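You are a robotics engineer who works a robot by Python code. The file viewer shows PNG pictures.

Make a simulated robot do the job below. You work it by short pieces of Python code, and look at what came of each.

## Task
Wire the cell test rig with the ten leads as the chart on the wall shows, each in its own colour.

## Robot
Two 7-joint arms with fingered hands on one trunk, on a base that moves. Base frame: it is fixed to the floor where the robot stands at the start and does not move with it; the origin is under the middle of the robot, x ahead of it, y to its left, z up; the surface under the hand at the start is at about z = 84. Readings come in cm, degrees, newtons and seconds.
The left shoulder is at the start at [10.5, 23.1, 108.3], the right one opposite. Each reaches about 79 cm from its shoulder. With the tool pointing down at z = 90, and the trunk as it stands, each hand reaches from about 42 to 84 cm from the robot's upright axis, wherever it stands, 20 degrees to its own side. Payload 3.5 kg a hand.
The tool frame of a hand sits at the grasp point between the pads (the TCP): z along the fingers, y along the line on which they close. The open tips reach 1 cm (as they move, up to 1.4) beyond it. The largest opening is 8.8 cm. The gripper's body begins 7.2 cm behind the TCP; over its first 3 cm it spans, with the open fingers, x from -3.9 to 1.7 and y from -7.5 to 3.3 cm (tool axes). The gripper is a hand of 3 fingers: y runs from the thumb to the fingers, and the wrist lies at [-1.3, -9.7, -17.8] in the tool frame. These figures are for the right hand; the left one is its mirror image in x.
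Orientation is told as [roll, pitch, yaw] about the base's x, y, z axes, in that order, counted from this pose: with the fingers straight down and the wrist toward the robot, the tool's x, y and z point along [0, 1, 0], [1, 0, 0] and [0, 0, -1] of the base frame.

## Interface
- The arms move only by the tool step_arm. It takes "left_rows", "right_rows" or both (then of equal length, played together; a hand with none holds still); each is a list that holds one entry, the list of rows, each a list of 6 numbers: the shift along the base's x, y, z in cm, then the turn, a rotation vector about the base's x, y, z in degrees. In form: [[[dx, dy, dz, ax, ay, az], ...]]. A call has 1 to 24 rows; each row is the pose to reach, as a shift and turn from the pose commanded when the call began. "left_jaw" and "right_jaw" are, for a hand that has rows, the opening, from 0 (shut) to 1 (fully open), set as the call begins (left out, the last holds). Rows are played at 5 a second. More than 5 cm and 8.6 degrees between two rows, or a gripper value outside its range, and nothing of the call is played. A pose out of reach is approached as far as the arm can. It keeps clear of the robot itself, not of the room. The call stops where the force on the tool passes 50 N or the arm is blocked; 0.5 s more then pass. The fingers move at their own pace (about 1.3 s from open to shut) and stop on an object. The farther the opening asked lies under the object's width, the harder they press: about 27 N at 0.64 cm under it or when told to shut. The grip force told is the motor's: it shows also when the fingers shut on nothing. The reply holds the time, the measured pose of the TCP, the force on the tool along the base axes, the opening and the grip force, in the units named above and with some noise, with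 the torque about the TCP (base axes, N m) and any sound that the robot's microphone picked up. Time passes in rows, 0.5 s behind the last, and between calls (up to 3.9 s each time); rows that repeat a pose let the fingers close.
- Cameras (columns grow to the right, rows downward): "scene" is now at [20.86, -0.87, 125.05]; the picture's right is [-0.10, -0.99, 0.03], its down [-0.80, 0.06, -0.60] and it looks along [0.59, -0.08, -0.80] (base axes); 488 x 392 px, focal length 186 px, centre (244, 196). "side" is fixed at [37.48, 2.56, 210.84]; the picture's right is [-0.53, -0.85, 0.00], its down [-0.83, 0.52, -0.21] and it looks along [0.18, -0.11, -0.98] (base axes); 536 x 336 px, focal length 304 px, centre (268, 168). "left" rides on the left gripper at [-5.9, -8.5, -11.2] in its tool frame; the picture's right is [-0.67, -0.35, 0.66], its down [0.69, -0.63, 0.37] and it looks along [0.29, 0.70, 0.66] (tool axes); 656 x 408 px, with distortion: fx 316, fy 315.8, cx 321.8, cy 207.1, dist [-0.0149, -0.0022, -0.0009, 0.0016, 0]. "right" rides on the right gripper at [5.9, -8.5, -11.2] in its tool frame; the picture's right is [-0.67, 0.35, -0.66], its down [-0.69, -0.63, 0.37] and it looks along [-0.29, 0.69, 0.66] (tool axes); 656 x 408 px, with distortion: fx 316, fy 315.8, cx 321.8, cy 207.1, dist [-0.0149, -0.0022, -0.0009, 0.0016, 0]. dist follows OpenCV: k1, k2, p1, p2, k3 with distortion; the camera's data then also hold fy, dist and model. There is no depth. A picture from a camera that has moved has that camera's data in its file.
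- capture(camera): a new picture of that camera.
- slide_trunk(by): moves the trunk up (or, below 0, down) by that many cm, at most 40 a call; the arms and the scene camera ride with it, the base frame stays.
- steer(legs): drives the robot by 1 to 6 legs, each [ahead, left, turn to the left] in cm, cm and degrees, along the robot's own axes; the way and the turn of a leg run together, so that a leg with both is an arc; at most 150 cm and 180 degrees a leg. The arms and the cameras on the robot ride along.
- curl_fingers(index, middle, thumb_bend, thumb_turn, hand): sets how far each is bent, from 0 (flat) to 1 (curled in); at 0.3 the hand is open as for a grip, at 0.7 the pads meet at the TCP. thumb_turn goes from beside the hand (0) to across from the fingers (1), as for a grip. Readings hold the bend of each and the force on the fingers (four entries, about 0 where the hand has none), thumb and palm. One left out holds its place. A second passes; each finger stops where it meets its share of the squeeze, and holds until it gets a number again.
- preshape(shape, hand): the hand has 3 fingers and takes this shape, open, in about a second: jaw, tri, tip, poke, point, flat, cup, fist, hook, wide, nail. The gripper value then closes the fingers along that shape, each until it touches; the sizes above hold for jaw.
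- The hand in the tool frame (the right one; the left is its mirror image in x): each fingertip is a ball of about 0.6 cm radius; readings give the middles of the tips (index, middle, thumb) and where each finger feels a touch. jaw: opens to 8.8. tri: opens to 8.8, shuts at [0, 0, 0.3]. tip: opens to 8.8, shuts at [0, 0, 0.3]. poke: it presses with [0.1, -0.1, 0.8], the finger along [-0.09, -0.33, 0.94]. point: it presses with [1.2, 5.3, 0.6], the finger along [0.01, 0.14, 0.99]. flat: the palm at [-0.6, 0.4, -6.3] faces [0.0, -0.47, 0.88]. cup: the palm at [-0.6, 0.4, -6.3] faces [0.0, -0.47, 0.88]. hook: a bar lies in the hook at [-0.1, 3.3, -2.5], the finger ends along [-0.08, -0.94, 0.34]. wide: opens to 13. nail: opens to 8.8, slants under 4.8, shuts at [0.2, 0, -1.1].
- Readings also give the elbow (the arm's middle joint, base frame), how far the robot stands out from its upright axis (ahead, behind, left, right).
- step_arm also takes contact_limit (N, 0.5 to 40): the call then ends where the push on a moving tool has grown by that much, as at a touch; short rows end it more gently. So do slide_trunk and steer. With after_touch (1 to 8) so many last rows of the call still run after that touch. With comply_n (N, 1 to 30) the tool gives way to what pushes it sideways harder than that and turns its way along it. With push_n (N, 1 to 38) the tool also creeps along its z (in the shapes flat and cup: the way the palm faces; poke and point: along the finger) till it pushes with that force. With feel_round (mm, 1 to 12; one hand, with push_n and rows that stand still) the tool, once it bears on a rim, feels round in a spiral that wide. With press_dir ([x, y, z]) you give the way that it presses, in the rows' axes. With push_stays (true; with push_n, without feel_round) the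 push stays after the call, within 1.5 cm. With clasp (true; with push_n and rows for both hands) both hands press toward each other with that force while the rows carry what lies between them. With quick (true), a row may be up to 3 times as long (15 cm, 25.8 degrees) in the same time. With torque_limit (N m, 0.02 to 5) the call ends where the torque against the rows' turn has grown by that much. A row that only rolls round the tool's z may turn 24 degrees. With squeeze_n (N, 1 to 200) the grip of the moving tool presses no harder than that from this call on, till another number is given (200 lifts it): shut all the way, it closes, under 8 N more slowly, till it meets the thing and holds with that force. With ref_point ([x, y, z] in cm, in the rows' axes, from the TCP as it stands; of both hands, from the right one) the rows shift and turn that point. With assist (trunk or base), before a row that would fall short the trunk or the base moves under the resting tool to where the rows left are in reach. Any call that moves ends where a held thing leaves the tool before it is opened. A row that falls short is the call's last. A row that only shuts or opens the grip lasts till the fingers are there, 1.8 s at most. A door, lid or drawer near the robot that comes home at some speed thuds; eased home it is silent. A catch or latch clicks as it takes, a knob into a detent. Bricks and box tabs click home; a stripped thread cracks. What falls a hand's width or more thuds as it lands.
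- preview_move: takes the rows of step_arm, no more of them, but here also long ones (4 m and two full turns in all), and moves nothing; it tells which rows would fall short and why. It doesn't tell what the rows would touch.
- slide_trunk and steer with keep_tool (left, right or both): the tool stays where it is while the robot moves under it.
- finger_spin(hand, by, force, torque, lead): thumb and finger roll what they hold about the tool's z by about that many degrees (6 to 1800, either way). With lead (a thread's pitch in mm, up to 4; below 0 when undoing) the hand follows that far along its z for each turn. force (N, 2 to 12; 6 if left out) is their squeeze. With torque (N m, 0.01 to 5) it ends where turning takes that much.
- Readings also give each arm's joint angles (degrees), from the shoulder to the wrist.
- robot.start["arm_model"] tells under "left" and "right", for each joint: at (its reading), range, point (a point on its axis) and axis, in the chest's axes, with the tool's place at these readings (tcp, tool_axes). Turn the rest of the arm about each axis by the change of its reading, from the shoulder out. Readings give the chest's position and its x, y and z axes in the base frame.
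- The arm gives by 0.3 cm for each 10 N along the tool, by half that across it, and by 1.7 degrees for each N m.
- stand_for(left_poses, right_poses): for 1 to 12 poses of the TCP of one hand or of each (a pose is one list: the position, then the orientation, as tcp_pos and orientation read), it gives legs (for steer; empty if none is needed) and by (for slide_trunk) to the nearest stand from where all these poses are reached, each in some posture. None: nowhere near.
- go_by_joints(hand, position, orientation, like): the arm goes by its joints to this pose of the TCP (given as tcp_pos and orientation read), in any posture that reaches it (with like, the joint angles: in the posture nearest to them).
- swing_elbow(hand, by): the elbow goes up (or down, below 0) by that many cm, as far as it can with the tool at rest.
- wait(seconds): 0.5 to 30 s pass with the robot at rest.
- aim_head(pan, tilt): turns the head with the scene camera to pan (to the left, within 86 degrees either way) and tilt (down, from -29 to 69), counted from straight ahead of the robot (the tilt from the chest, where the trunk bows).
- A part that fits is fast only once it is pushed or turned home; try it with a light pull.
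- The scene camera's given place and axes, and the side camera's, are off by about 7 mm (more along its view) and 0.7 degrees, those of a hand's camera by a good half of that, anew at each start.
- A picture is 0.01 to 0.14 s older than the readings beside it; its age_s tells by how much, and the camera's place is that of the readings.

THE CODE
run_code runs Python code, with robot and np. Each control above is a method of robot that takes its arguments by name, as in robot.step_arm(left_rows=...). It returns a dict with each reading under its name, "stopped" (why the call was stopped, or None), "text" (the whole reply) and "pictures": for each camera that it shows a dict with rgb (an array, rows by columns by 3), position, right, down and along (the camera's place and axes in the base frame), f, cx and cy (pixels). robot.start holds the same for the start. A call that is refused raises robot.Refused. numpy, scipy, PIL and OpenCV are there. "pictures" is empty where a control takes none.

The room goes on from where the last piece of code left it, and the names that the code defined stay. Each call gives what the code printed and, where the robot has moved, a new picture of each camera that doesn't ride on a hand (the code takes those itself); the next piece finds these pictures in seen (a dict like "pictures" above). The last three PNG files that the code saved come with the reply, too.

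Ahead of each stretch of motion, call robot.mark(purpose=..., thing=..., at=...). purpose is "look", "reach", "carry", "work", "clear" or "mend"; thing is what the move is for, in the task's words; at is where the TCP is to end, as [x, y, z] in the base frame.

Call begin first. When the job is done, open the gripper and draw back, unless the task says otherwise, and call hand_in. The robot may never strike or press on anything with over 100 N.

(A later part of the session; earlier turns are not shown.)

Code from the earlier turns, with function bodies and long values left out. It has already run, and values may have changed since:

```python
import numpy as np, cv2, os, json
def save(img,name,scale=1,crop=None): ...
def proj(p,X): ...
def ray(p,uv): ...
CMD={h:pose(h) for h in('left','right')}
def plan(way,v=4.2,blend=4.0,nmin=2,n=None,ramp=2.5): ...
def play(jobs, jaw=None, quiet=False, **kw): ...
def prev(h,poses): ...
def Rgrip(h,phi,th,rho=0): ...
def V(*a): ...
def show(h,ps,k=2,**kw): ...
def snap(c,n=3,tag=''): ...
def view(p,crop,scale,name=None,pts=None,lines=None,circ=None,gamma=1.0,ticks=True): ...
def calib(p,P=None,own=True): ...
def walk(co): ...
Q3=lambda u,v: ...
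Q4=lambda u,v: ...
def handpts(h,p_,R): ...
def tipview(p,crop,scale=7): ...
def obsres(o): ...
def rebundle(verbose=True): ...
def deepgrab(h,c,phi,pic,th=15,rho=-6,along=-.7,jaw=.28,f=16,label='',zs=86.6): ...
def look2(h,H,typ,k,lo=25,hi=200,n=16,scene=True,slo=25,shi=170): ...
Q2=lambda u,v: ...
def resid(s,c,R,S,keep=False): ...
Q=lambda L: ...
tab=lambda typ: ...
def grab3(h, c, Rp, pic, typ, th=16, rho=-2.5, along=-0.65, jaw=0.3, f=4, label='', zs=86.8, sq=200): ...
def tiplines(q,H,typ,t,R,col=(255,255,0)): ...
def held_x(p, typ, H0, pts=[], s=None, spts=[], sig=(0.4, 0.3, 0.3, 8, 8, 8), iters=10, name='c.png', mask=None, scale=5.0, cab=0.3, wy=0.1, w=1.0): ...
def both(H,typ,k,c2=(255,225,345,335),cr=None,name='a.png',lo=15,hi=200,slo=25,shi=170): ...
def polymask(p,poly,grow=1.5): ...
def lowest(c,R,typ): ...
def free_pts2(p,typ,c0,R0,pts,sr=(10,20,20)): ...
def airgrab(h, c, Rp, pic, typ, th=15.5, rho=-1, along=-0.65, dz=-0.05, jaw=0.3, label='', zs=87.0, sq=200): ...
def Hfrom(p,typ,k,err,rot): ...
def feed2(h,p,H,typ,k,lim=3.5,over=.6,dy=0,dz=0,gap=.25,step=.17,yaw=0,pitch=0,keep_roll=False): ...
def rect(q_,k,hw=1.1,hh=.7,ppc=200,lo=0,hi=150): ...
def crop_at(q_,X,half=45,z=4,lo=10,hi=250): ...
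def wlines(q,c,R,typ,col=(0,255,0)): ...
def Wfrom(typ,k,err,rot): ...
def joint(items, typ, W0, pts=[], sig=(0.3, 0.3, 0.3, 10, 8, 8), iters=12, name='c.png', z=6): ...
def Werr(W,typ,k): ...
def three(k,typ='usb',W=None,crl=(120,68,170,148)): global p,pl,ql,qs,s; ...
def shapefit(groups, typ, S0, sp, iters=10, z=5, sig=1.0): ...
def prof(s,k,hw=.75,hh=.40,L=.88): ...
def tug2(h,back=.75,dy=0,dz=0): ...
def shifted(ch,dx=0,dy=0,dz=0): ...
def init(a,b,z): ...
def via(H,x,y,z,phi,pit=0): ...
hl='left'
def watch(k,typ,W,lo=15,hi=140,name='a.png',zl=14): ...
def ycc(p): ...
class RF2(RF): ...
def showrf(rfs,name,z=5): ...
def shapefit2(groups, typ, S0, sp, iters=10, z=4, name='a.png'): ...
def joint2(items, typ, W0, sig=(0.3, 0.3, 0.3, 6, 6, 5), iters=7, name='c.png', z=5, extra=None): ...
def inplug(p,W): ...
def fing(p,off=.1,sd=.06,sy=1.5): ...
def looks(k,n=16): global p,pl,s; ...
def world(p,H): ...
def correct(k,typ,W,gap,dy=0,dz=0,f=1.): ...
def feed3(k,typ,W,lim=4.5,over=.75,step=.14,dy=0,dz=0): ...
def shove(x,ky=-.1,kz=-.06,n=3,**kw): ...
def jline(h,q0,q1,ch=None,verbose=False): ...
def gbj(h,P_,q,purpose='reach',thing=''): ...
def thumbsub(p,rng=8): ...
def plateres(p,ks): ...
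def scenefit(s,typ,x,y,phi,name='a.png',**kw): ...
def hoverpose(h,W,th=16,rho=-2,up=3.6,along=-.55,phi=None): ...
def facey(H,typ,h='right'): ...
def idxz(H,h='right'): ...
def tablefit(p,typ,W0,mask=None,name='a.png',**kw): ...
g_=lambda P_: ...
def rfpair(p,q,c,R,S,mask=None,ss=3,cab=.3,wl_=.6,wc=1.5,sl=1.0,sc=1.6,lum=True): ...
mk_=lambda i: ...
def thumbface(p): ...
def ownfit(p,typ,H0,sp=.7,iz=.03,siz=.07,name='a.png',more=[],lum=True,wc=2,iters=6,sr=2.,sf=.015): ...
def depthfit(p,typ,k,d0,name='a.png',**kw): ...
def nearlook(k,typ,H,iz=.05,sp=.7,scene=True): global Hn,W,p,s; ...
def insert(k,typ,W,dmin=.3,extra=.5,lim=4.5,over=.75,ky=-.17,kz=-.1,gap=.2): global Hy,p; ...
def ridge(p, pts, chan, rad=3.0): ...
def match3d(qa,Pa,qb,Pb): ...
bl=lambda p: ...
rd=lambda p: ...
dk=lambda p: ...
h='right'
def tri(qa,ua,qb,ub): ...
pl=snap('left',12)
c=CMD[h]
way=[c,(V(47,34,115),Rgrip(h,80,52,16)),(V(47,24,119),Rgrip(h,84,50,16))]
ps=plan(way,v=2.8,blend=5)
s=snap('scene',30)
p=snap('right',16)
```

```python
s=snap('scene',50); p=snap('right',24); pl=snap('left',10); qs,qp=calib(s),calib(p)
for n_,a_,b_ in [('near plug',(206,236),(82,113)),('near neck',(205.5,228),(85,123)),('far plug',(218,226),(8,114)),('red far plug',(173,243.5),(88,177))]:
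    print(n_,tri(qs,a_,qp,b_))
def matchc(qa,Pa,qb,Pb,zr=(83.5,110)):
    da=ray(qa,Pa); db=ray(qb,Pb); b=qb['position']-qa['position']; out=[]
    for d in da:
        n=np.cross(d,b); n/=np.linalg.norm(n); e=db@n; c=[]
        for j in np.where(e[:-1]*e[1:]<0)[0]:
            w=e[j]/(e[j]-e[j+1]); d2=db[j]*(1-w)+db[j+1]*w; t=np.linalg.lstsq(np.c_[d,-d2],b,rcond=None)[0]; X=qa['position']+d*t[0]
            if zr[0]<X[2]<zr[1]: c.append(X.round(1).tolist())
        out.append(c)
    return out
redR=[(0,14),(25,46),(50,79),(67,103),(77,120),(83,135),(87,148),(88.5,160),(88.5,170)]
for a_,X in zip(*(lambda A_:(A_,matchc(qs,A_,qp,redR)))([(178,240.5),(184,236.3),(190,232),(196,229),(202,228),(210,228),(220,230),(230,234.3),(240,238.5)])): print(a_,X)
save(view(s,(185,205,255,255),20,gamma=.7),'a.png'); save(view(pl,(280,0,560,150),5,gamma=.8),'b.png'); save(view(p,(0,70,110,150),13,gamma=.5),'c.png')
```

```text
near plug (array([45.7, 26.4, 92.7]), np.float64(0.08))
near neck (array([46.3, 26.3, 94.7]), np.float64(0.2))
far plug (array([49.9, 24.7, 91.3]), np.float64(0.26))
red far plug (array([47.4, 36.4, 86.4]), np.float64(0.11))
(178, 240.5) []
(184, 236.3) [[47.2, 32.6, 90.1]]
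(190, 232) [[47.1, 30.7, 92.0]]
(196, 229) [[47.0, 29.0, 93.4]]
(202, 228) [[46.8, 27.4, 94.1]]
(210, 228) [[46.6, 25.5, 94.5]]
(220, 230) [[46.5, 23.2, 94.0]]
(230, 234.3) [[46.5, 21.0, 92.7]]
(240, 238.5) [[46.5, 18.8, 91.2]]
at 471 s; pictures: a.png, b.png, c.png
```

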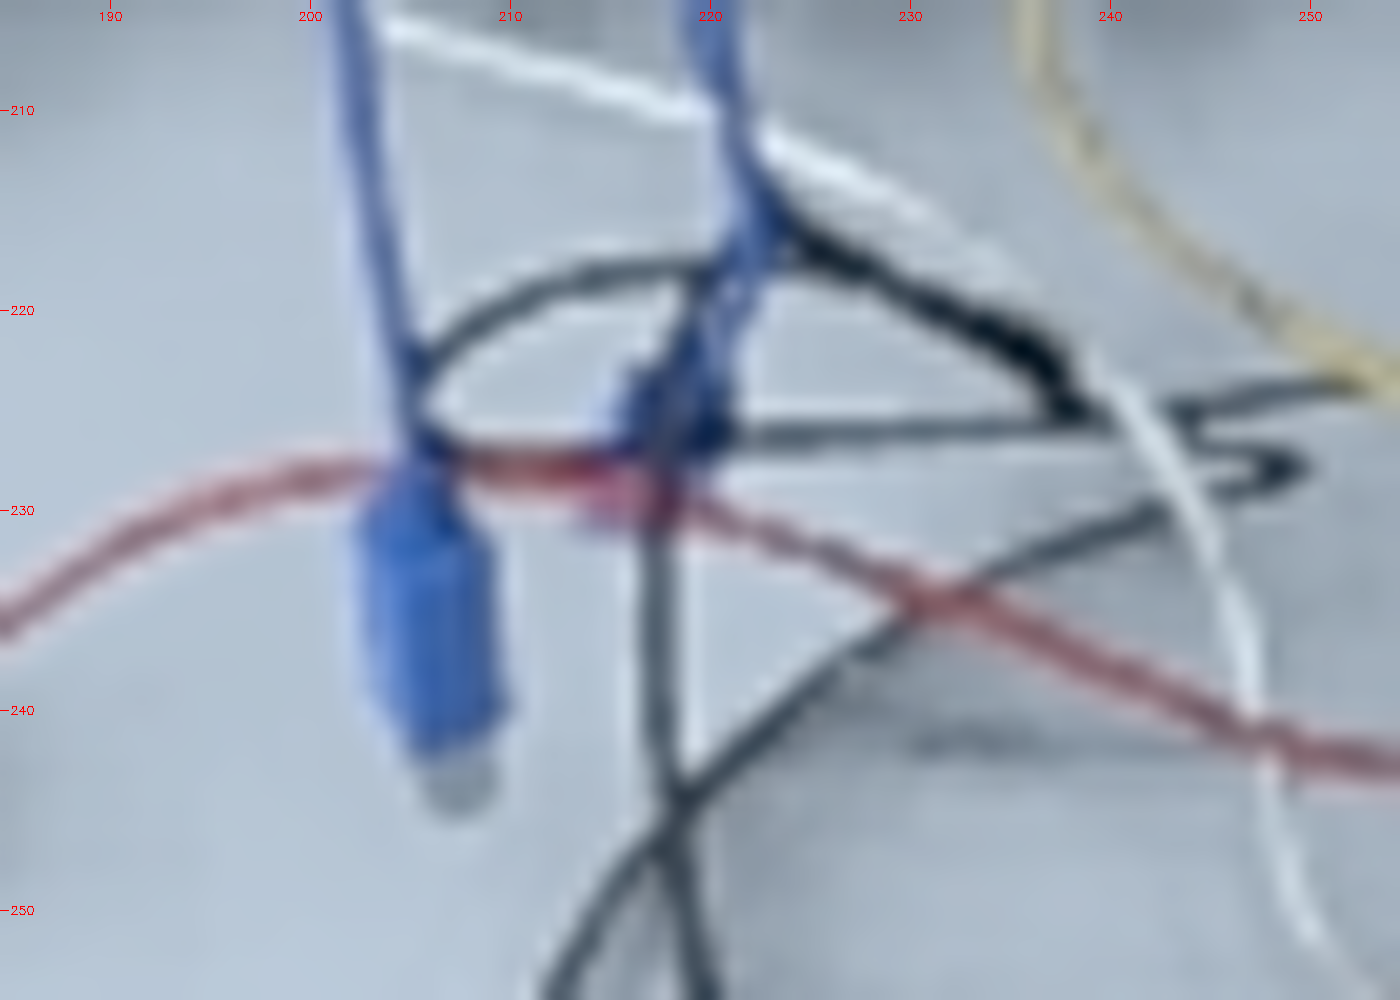

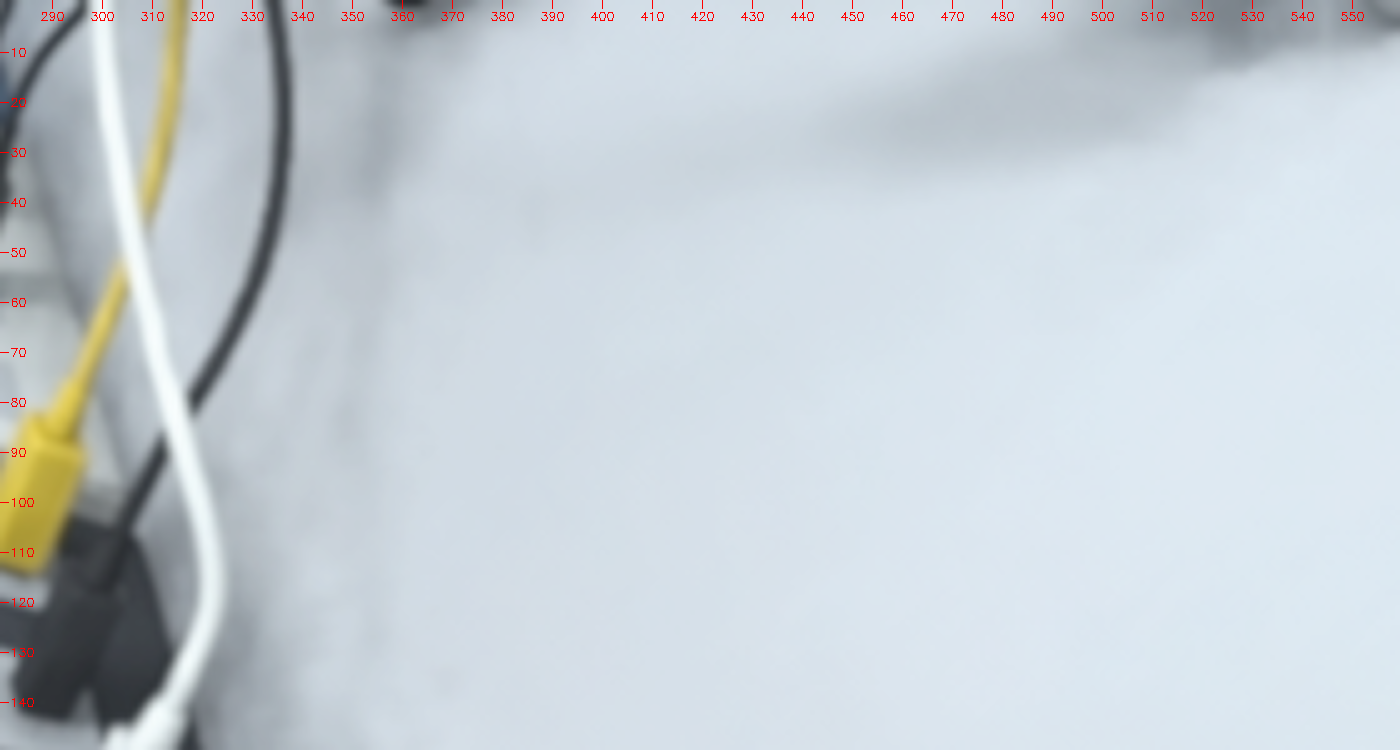

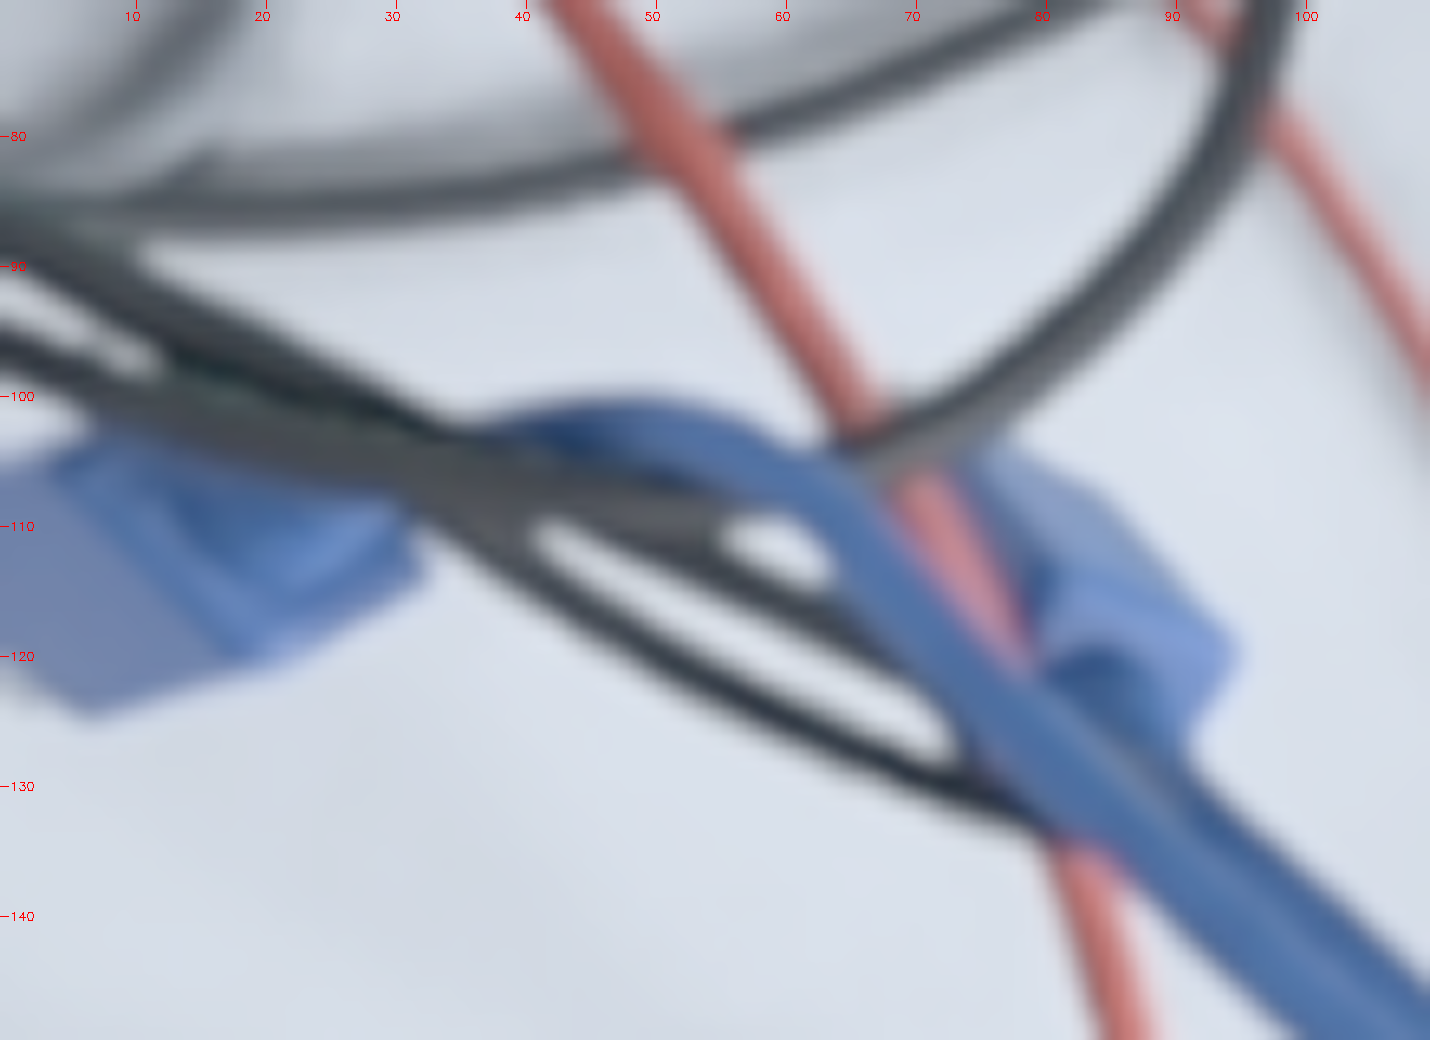

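```python
RL=Rgrip(hl,88,-35,0); g0=V(47.1,31.0,91.7); pre=g0-RL[:,2]*4.5
way=[CMD[hl],(V(55,43,96),Rgrip(hl,40,0,0)),(pre-RL[:,2]*2.5,RL),(pre,RL)]
ps=plan(way,v=4.4,blend=4); show(hl,ps,k=2); r_=prev(hl,ps)
```

```text
[59.3 43.8 90.9] [ 52.  64. -16.  93. 116. -84. -28.] 0.0 el [27. 63. 98.] wr [ 52.  53. 107.]
[56.8 43.3 93.9] [ 56.  69. -19.  97. 118. -88.  -3.] 0.0 el [ 26.  64. 101.] wr [ 51.  52. 111.]
[54.3 42.3 96.1] [ 58.  75. -22. 102. 121. -88.  17.] 0.0 el [ 26.  65. 103.] wr [ 49.  51. 114.]
[52.1 40.1 96.5] [ 53.  78. -19. 110. 117. -79.  35.] 0.0 el [ 24.  66. 104.] wr [ 46.  50. 113.]
[49.9 37.8 96.9] [ 47.  82. -16. 119. 111. -71.  55.] 0.0 el [ 21.  67. 104.] wr [ 42.  49. 112.]
[47.7 35.5 97.3] [ 42.  86. -14. 128. 102. -62.  78.] 0.0 el [ 19.  68. 106.] wr [ 39.  47. 111.]
[47.2 33.6 95.4] [ 43.  84. -18. 132.  93. -62.  88.] 0.0 el [ 20.  67. 105.] wr [ 38.  45. 109.]
14 rows; max step 2.0 8.41 8.4
every row is in reach
left fingertips at the last pose, as now bent (base frame): [[49.4, 32.8, 95.4], [49.5, 34.0, 94.7], [44.9, 33.3, 95.3]]
at 471 s; pictures: scene, side
```

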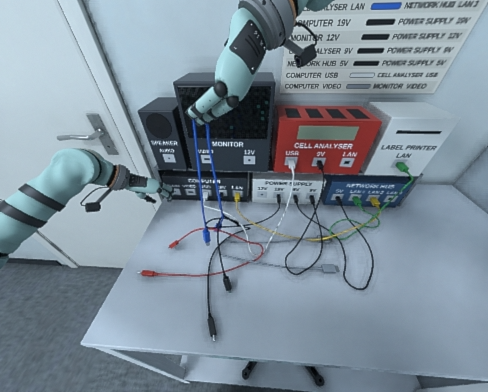

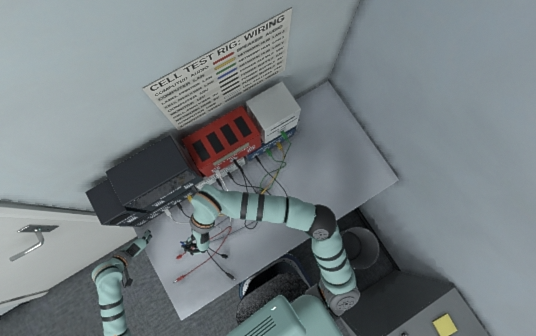

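```python
robot.mark(purpose='mend',thing='red lead (lift it off the blue plug)',at=[round(float(x),1) for x in pre])
ps=plan(way,v=4.2,blend=4)
r=play({hl:ps})
s=snap('scene',10); pl=snap('left',20)
save(view(pl,(0,0,656,408),2.6,gamma=.8),'a.png'); save(view(pl,(300,20,560,260),6,gamma=.6),'b.png')
```

```text
left tcp [47.19, 33.61, 95.6] [-34.9, 0.0, -2.1] F [-0.1, 0.2, 0.2] M [-0.02, 0.0, -0.02] w 3.01 g 0.0 ff [0.0, 0.1, 0.0, 0.0, 0.1, 0.0]
   q [52.4, 92.6, -31.4, 133.4, 91.3, -51.1, 88.1] elbow [19.49, 67.41, 109.25] tips [[-0.51, 2.26, 0.41], [0.93, 2.2, 0.32], [-0.12, -2.34, 0.29]]
   stopped: None | clock: 474.1 | left joints allow a turn about the tool's z of: [110.0, -70.0]
at 474 s; pictures: scene, side, a.png, b.png
```

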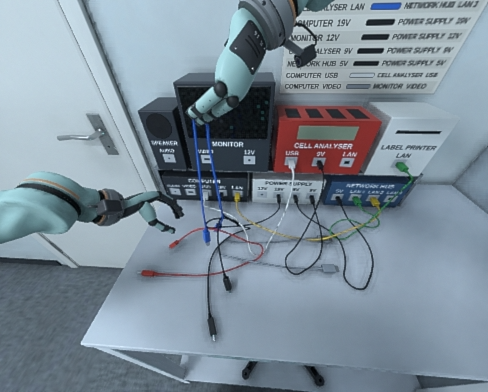

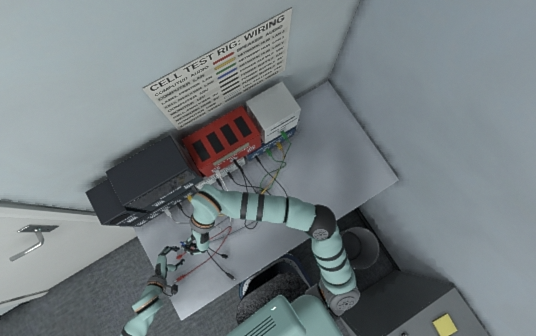

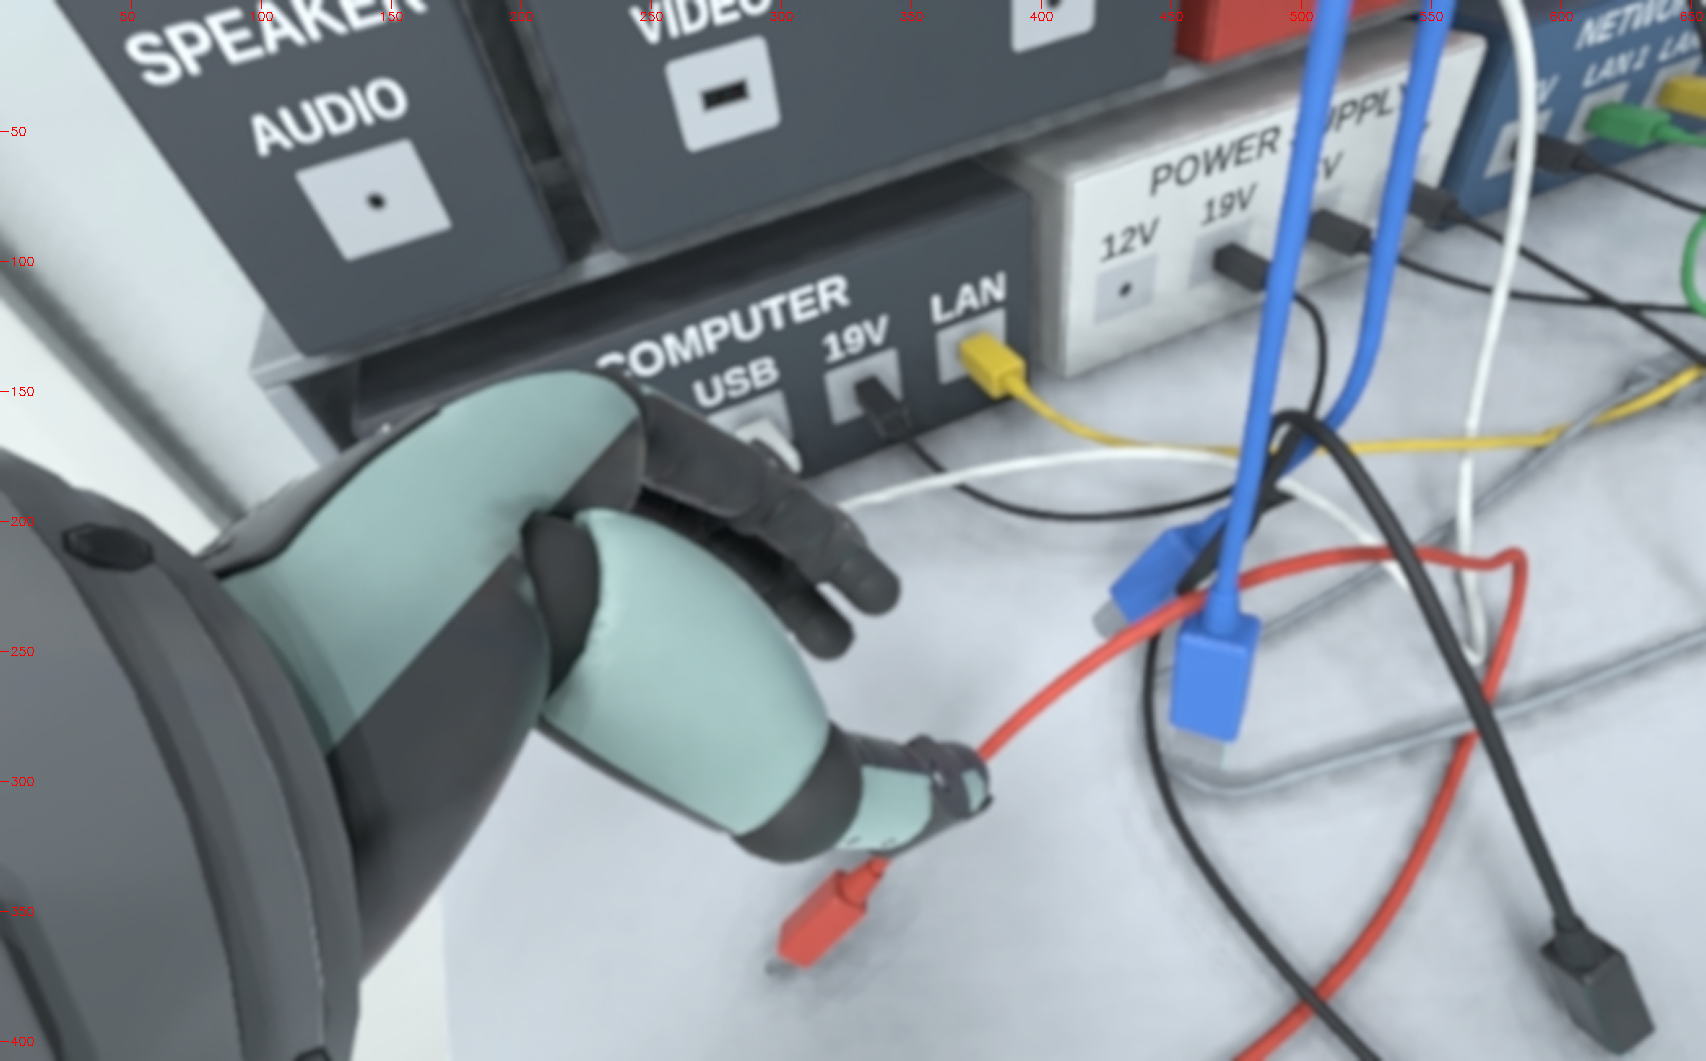

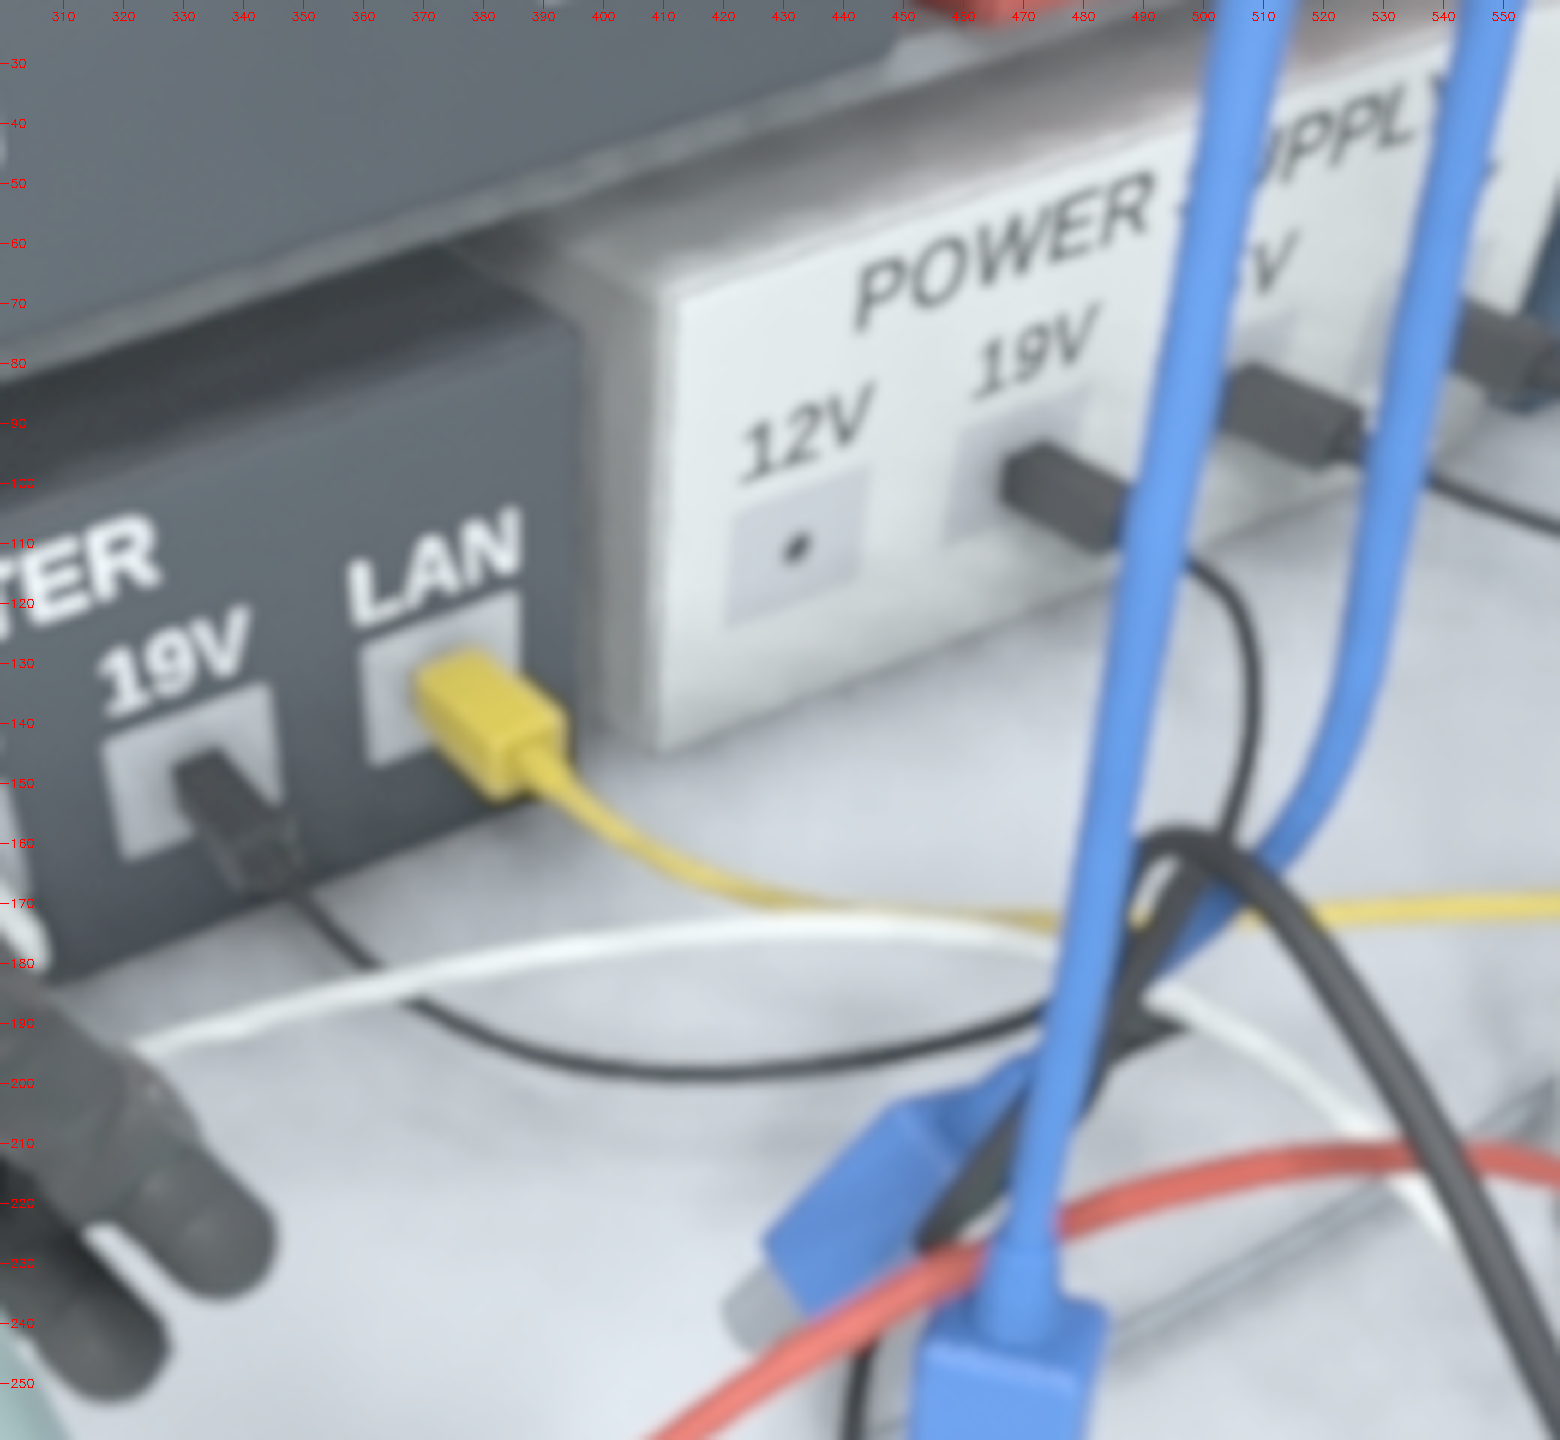

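```python
qL=calib(pl); print(proj(qL,np.array([[47.2,32.6,90.1],[47.1,30.7,92.0],[47.0,29.0,93.4]])))
g1=g0+RL[:,2]*1.0
ps=plan([CMD[hl],(g1,RL)],v=2.2)
robot.mark(purpose='mend',thing='red lead (lift it off the blue plug)',at=[round(float(x),1) for x in g1])
r=play({hl:ps},quiet=True)
r=play({hl:[CMD[hl]]*3},jaw={hl:0},squeeze_n=10)
pl=snap('left',8); save(view(pl,(200,60,656,408),3.6,gamma=.8),'a.png')
```

```text
[[365.58 304.3 ]
 [393.46 276.72]
 [421.09 252.38]]
left tcp [47.05, 30.41, 90.95] [-34.8, 0.0, -2.2] F [0.3, -0.1, 0.4] M [0.0, 0.0, 0.0] w 0.01 g 10.1 ff [0.0, 0.0, 0.0, 0.0, 0.1, 0.1]
   q [51.5, 81.9, -36.5, 134.8, 76.4, -56.5, 98.0] elbow [22.2, 66.42, 104.39] tips [[-0.63, 0.04, 0.29], [0.77, -0.32, 0.18], [0.03, -0.24, 0.3]]
   stopped: None | clock: 477.9 | left joints allow a turn about the tool's z of: [20.0, -60.0]
at 478 s; pictures: scene, side, a.png
```

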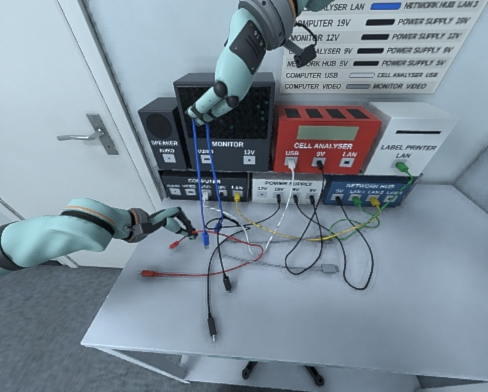

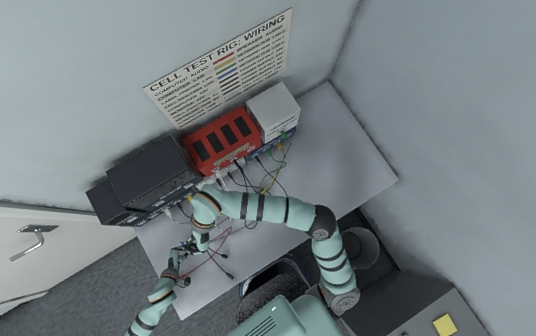

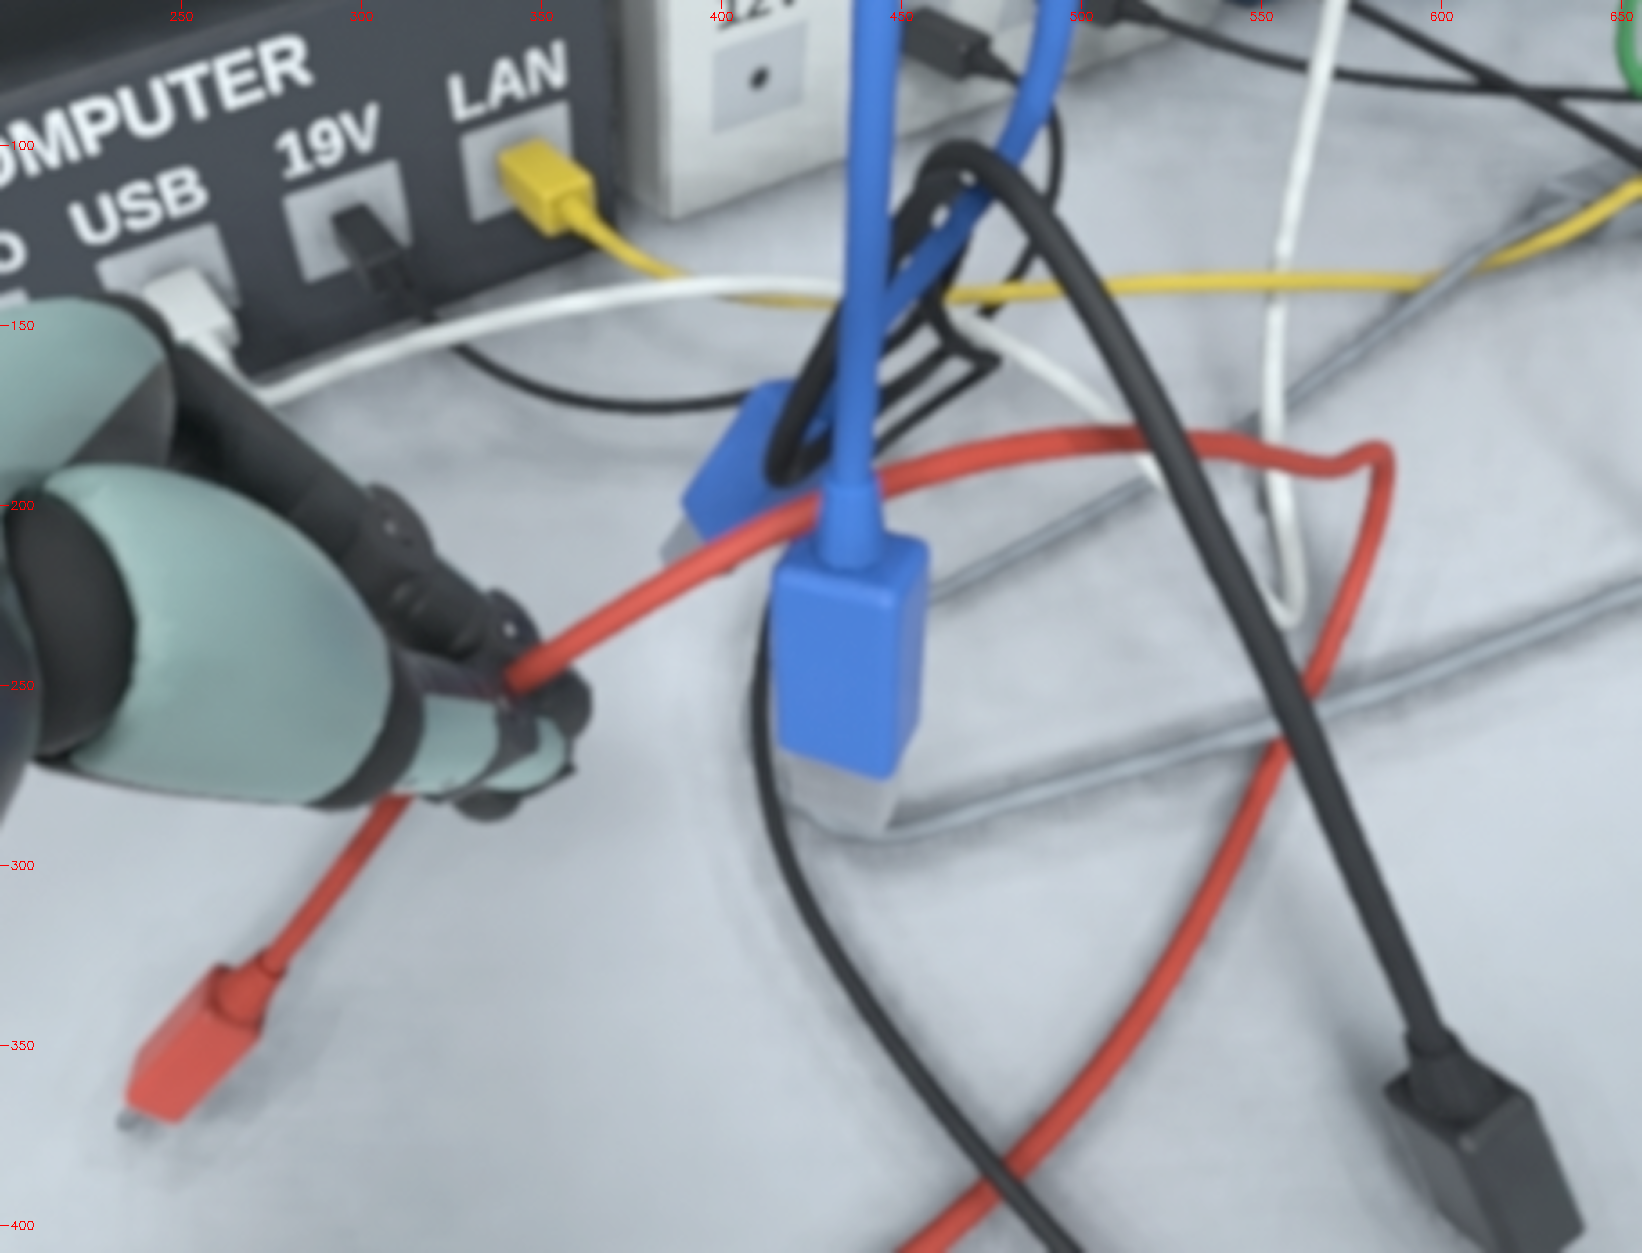

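```python
cl=CMD[hl]; cr=CMD[h]
L=[(cl[0]+V(*o),cl[1]) for o in [(0.1,-.2,.9),(.3,-.4,2.2),(.6,-.5,3),(.9,-.5,3.2),(1,-.5,3.2),(1,-.5,3.2),(1,-.5,3.2)]]
Rr=[(cr[0]+V(*o),cr[1]) for o in [(0,0,0),(0,0,0),(-.7,0,0),(-2,0,0),(-3.5,0,0),(-4.6,0,0),(-5,0,0)]]
robot.mark(purpose='mend',thing='red lead (lift it off the blue plug)',at=[48,30,94.2])
r=play({hl:L,h:Rr})
pl=snap('left',8); save(view(pl,(200,0,656,408),3.4,gamma=.8),'a.png'); s=snap('scene',12); save(view(s,(150,170,290,350),6,gamma=.8),'b.png')
```

```text
left tcp [48.19, 29.82, 94.22] [-34.8, 0.0, -2.2] F [-0.4, -0.2, -0.2] M [-0.01, 0.02, 0.0] w 0.01 g 10.0 ff [0.0, 0.0, 0.1, 0.0, 0.0, 0.0]
   q [57.7, 81.5, -36.5, 132.8, 83.4, -60.1, 97.7] elbow [23.39, 65.56, 105.6] tips [[-0.63, 0.04, 0.29], [0.77, -0.32, 0.18], [0.03, -0.24, 0.3]]
right tcp [41.89, 23.98, 118.93] [-50.1, 15.7, 174.2] F [0.2, 0.1, -0.4] M [0.02, 0.02, 0.0] w 0.0 g 26.9 ff [0.0, 0.0, 0.0, 0.0, 0.1, 0.0]
   q [150.2, 47.4, -104.2, 84.6, -20.2, 80.5, 9.3] elbow [29.86, -13.18, 131.66] tips [[0.59, 0.43, 0.4], [-0.89, -0.01, 0.43], [-0.1, -0.21, 0.3]]
   stopped: None | clock: 479.6 | left joints allow a turn about the tool's z of: [120.0, -60.0] | right joints allow a turn about the tool's z of: [90.0, -360.0]
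at 481 s; pictures: scene, side, a.png, b.png
```

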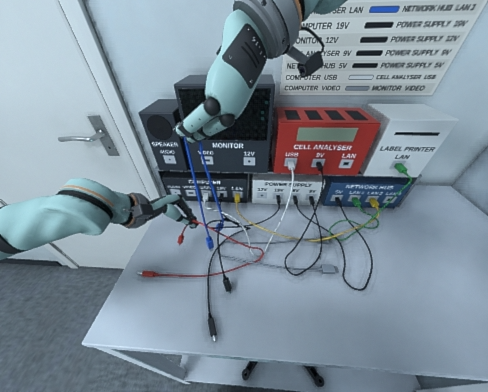

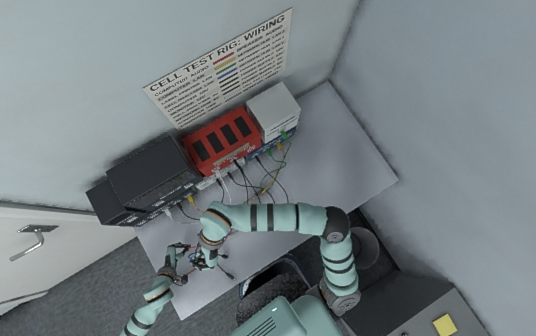

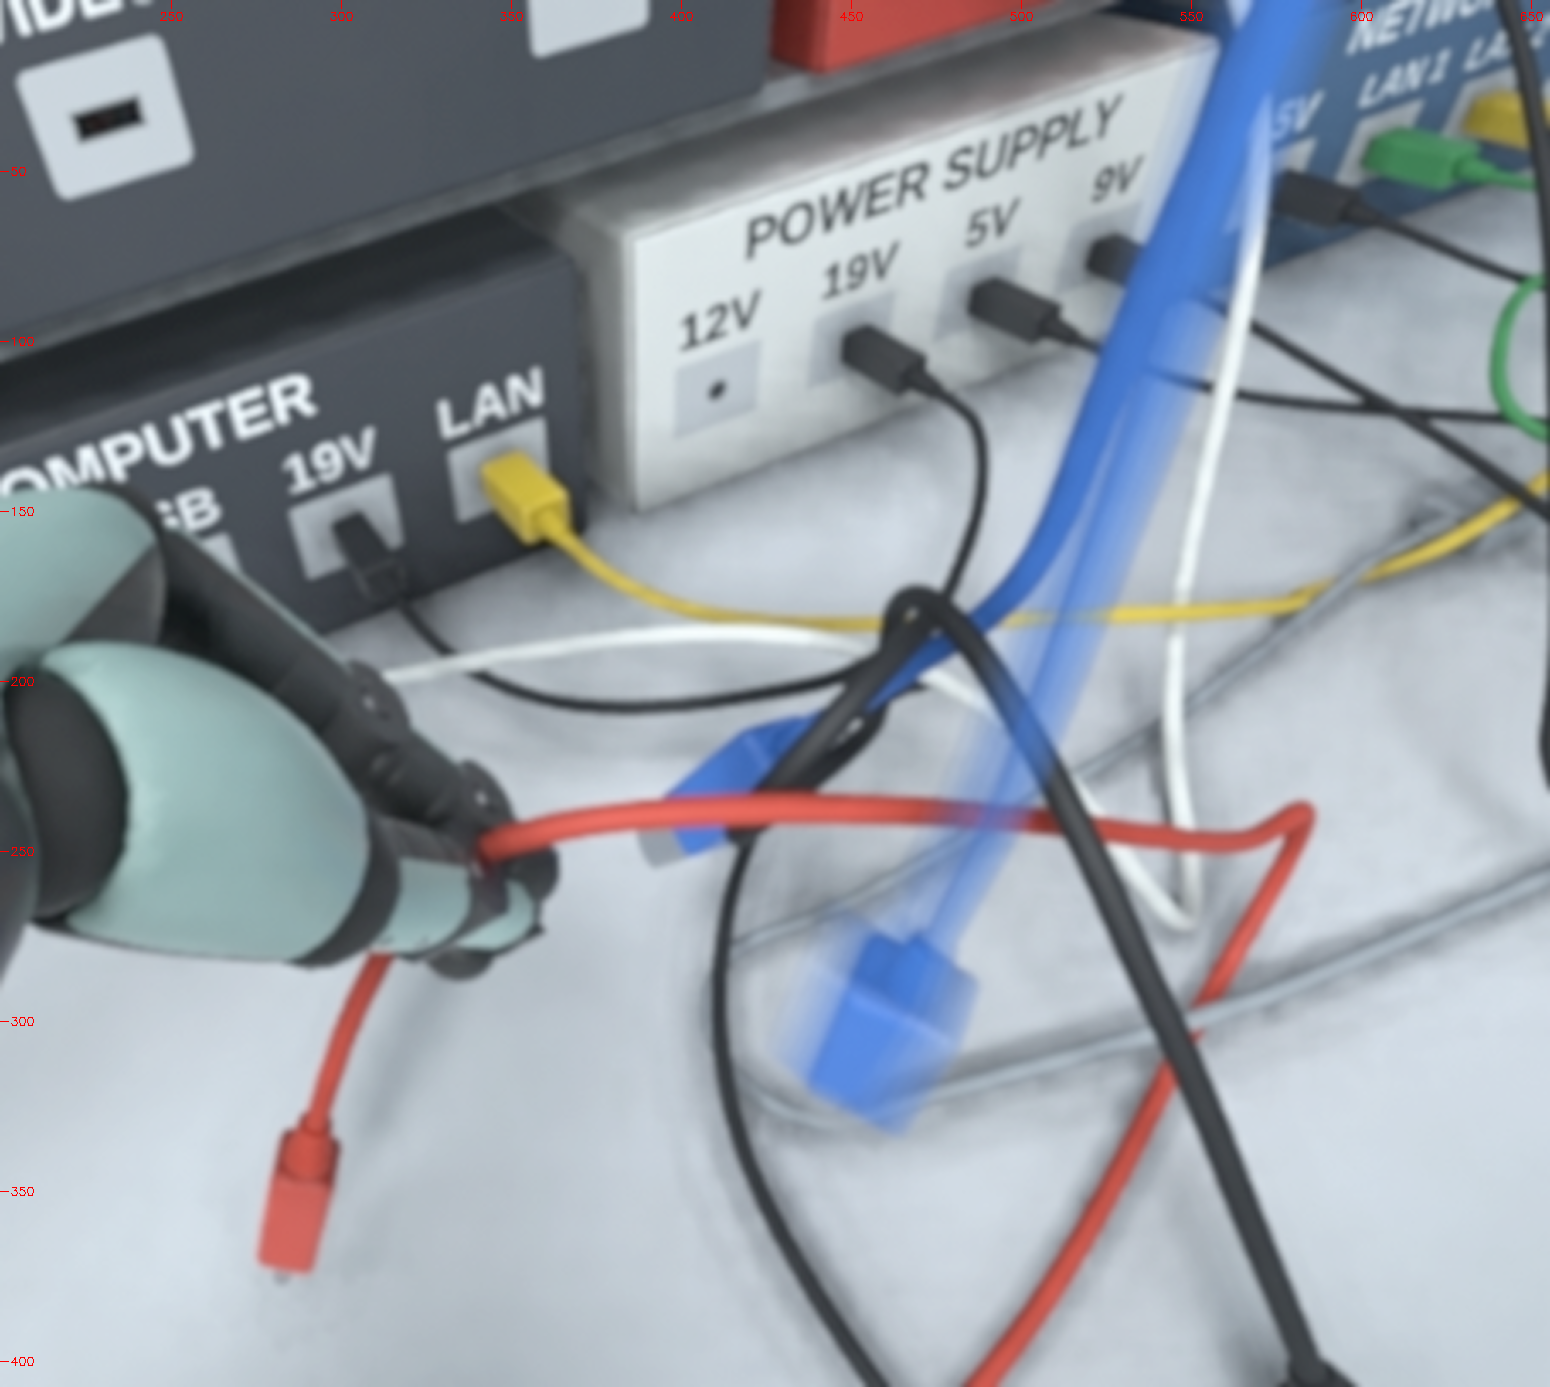

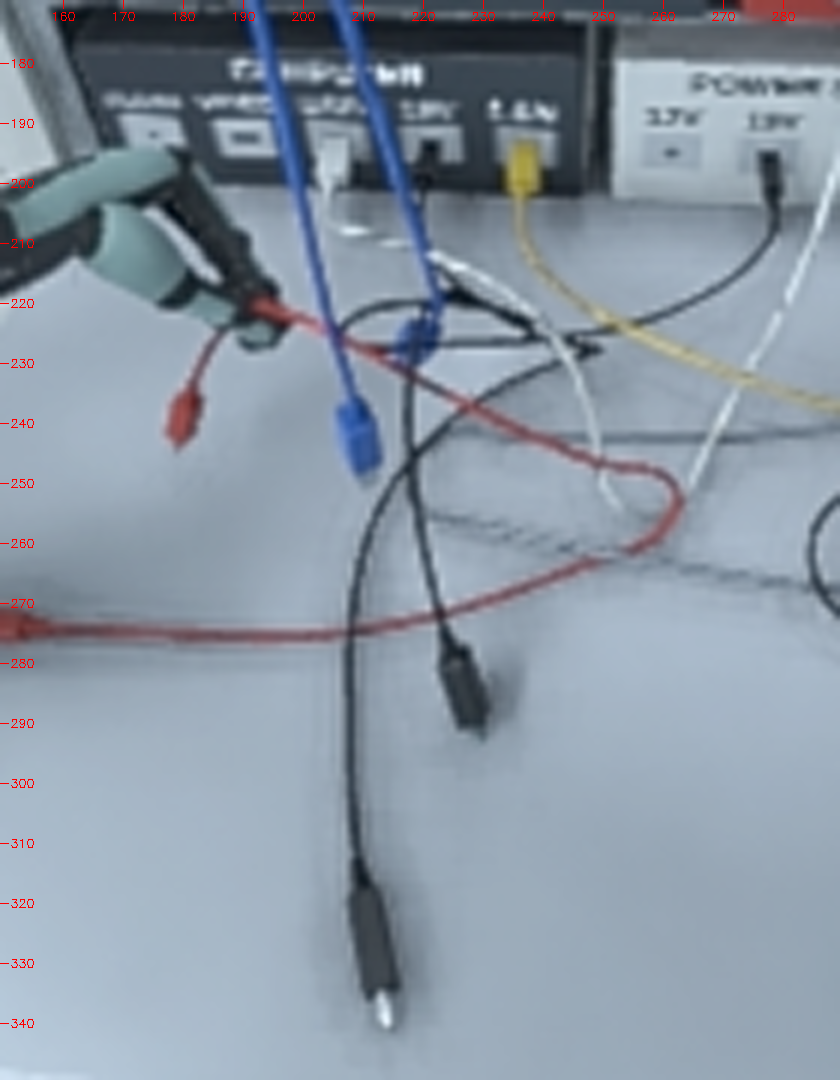

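```python
cl=CMD[hl]; RL2=Rgrip(hl,88,-28,0)
ps=plan([cl,(V(48.6,31.5,89.5),RL2),(V(48.8,33,86.3),RL2)],v=2.4,blend=3)
robot.mark(purpose='mend',thing='red lead (lay it down again)',at=[48.8,33,86.3])
r=play({hl:ps},quiet=True)
cl=CMD[hl]
ps=[cl]*2+plan([cl,(V(49,33,93),RL),(V(49,30,99),RL)],v=3,blend=4)
robot.mark(purpose='mend',thing='19V lead (open its loop round the blue plug)',at=[49,30,99])
r=play({hl:ps},jaw={hl:.33})
pl=snap('left',16); save(view(pl,(200,100,656,408),3.8,gamma=.7),'a.png'); s=snap('scene',40); save(view(s,(170,195,270,295),11,gamma=.7),'b.png'); p=snap('right',16); save(view(p,(0,0,200,200),6,gamma=.55),'c.png')
```

```text
left tcp [49.07, 29.77, 99.12] [-34.9, -0.2, -2.1] F [-0.3, -0.9, -0.7] M [-0.03, -0.03, 0.03] w 3.09 g 0.1 ff [0.0, 0.1, 0.0, 0.0, 0.0, 0.0]
   q [66.1, 83.1, -36.0, 130.0, 93.8, -64.1, 96.6] elbow [24.15, 65.17, 108.3] tips [[-0.49, 2.14, 0.3], [0.9, 1.98, 0.24], [0.02, -2.09, 0.26]]
   stopped: None | clock: 485.5 | left joints allow a turn about the tool's z of: [110.0, -100.0]
at 485 s; pictures: scene, side, a.png, b.png, c.png
```

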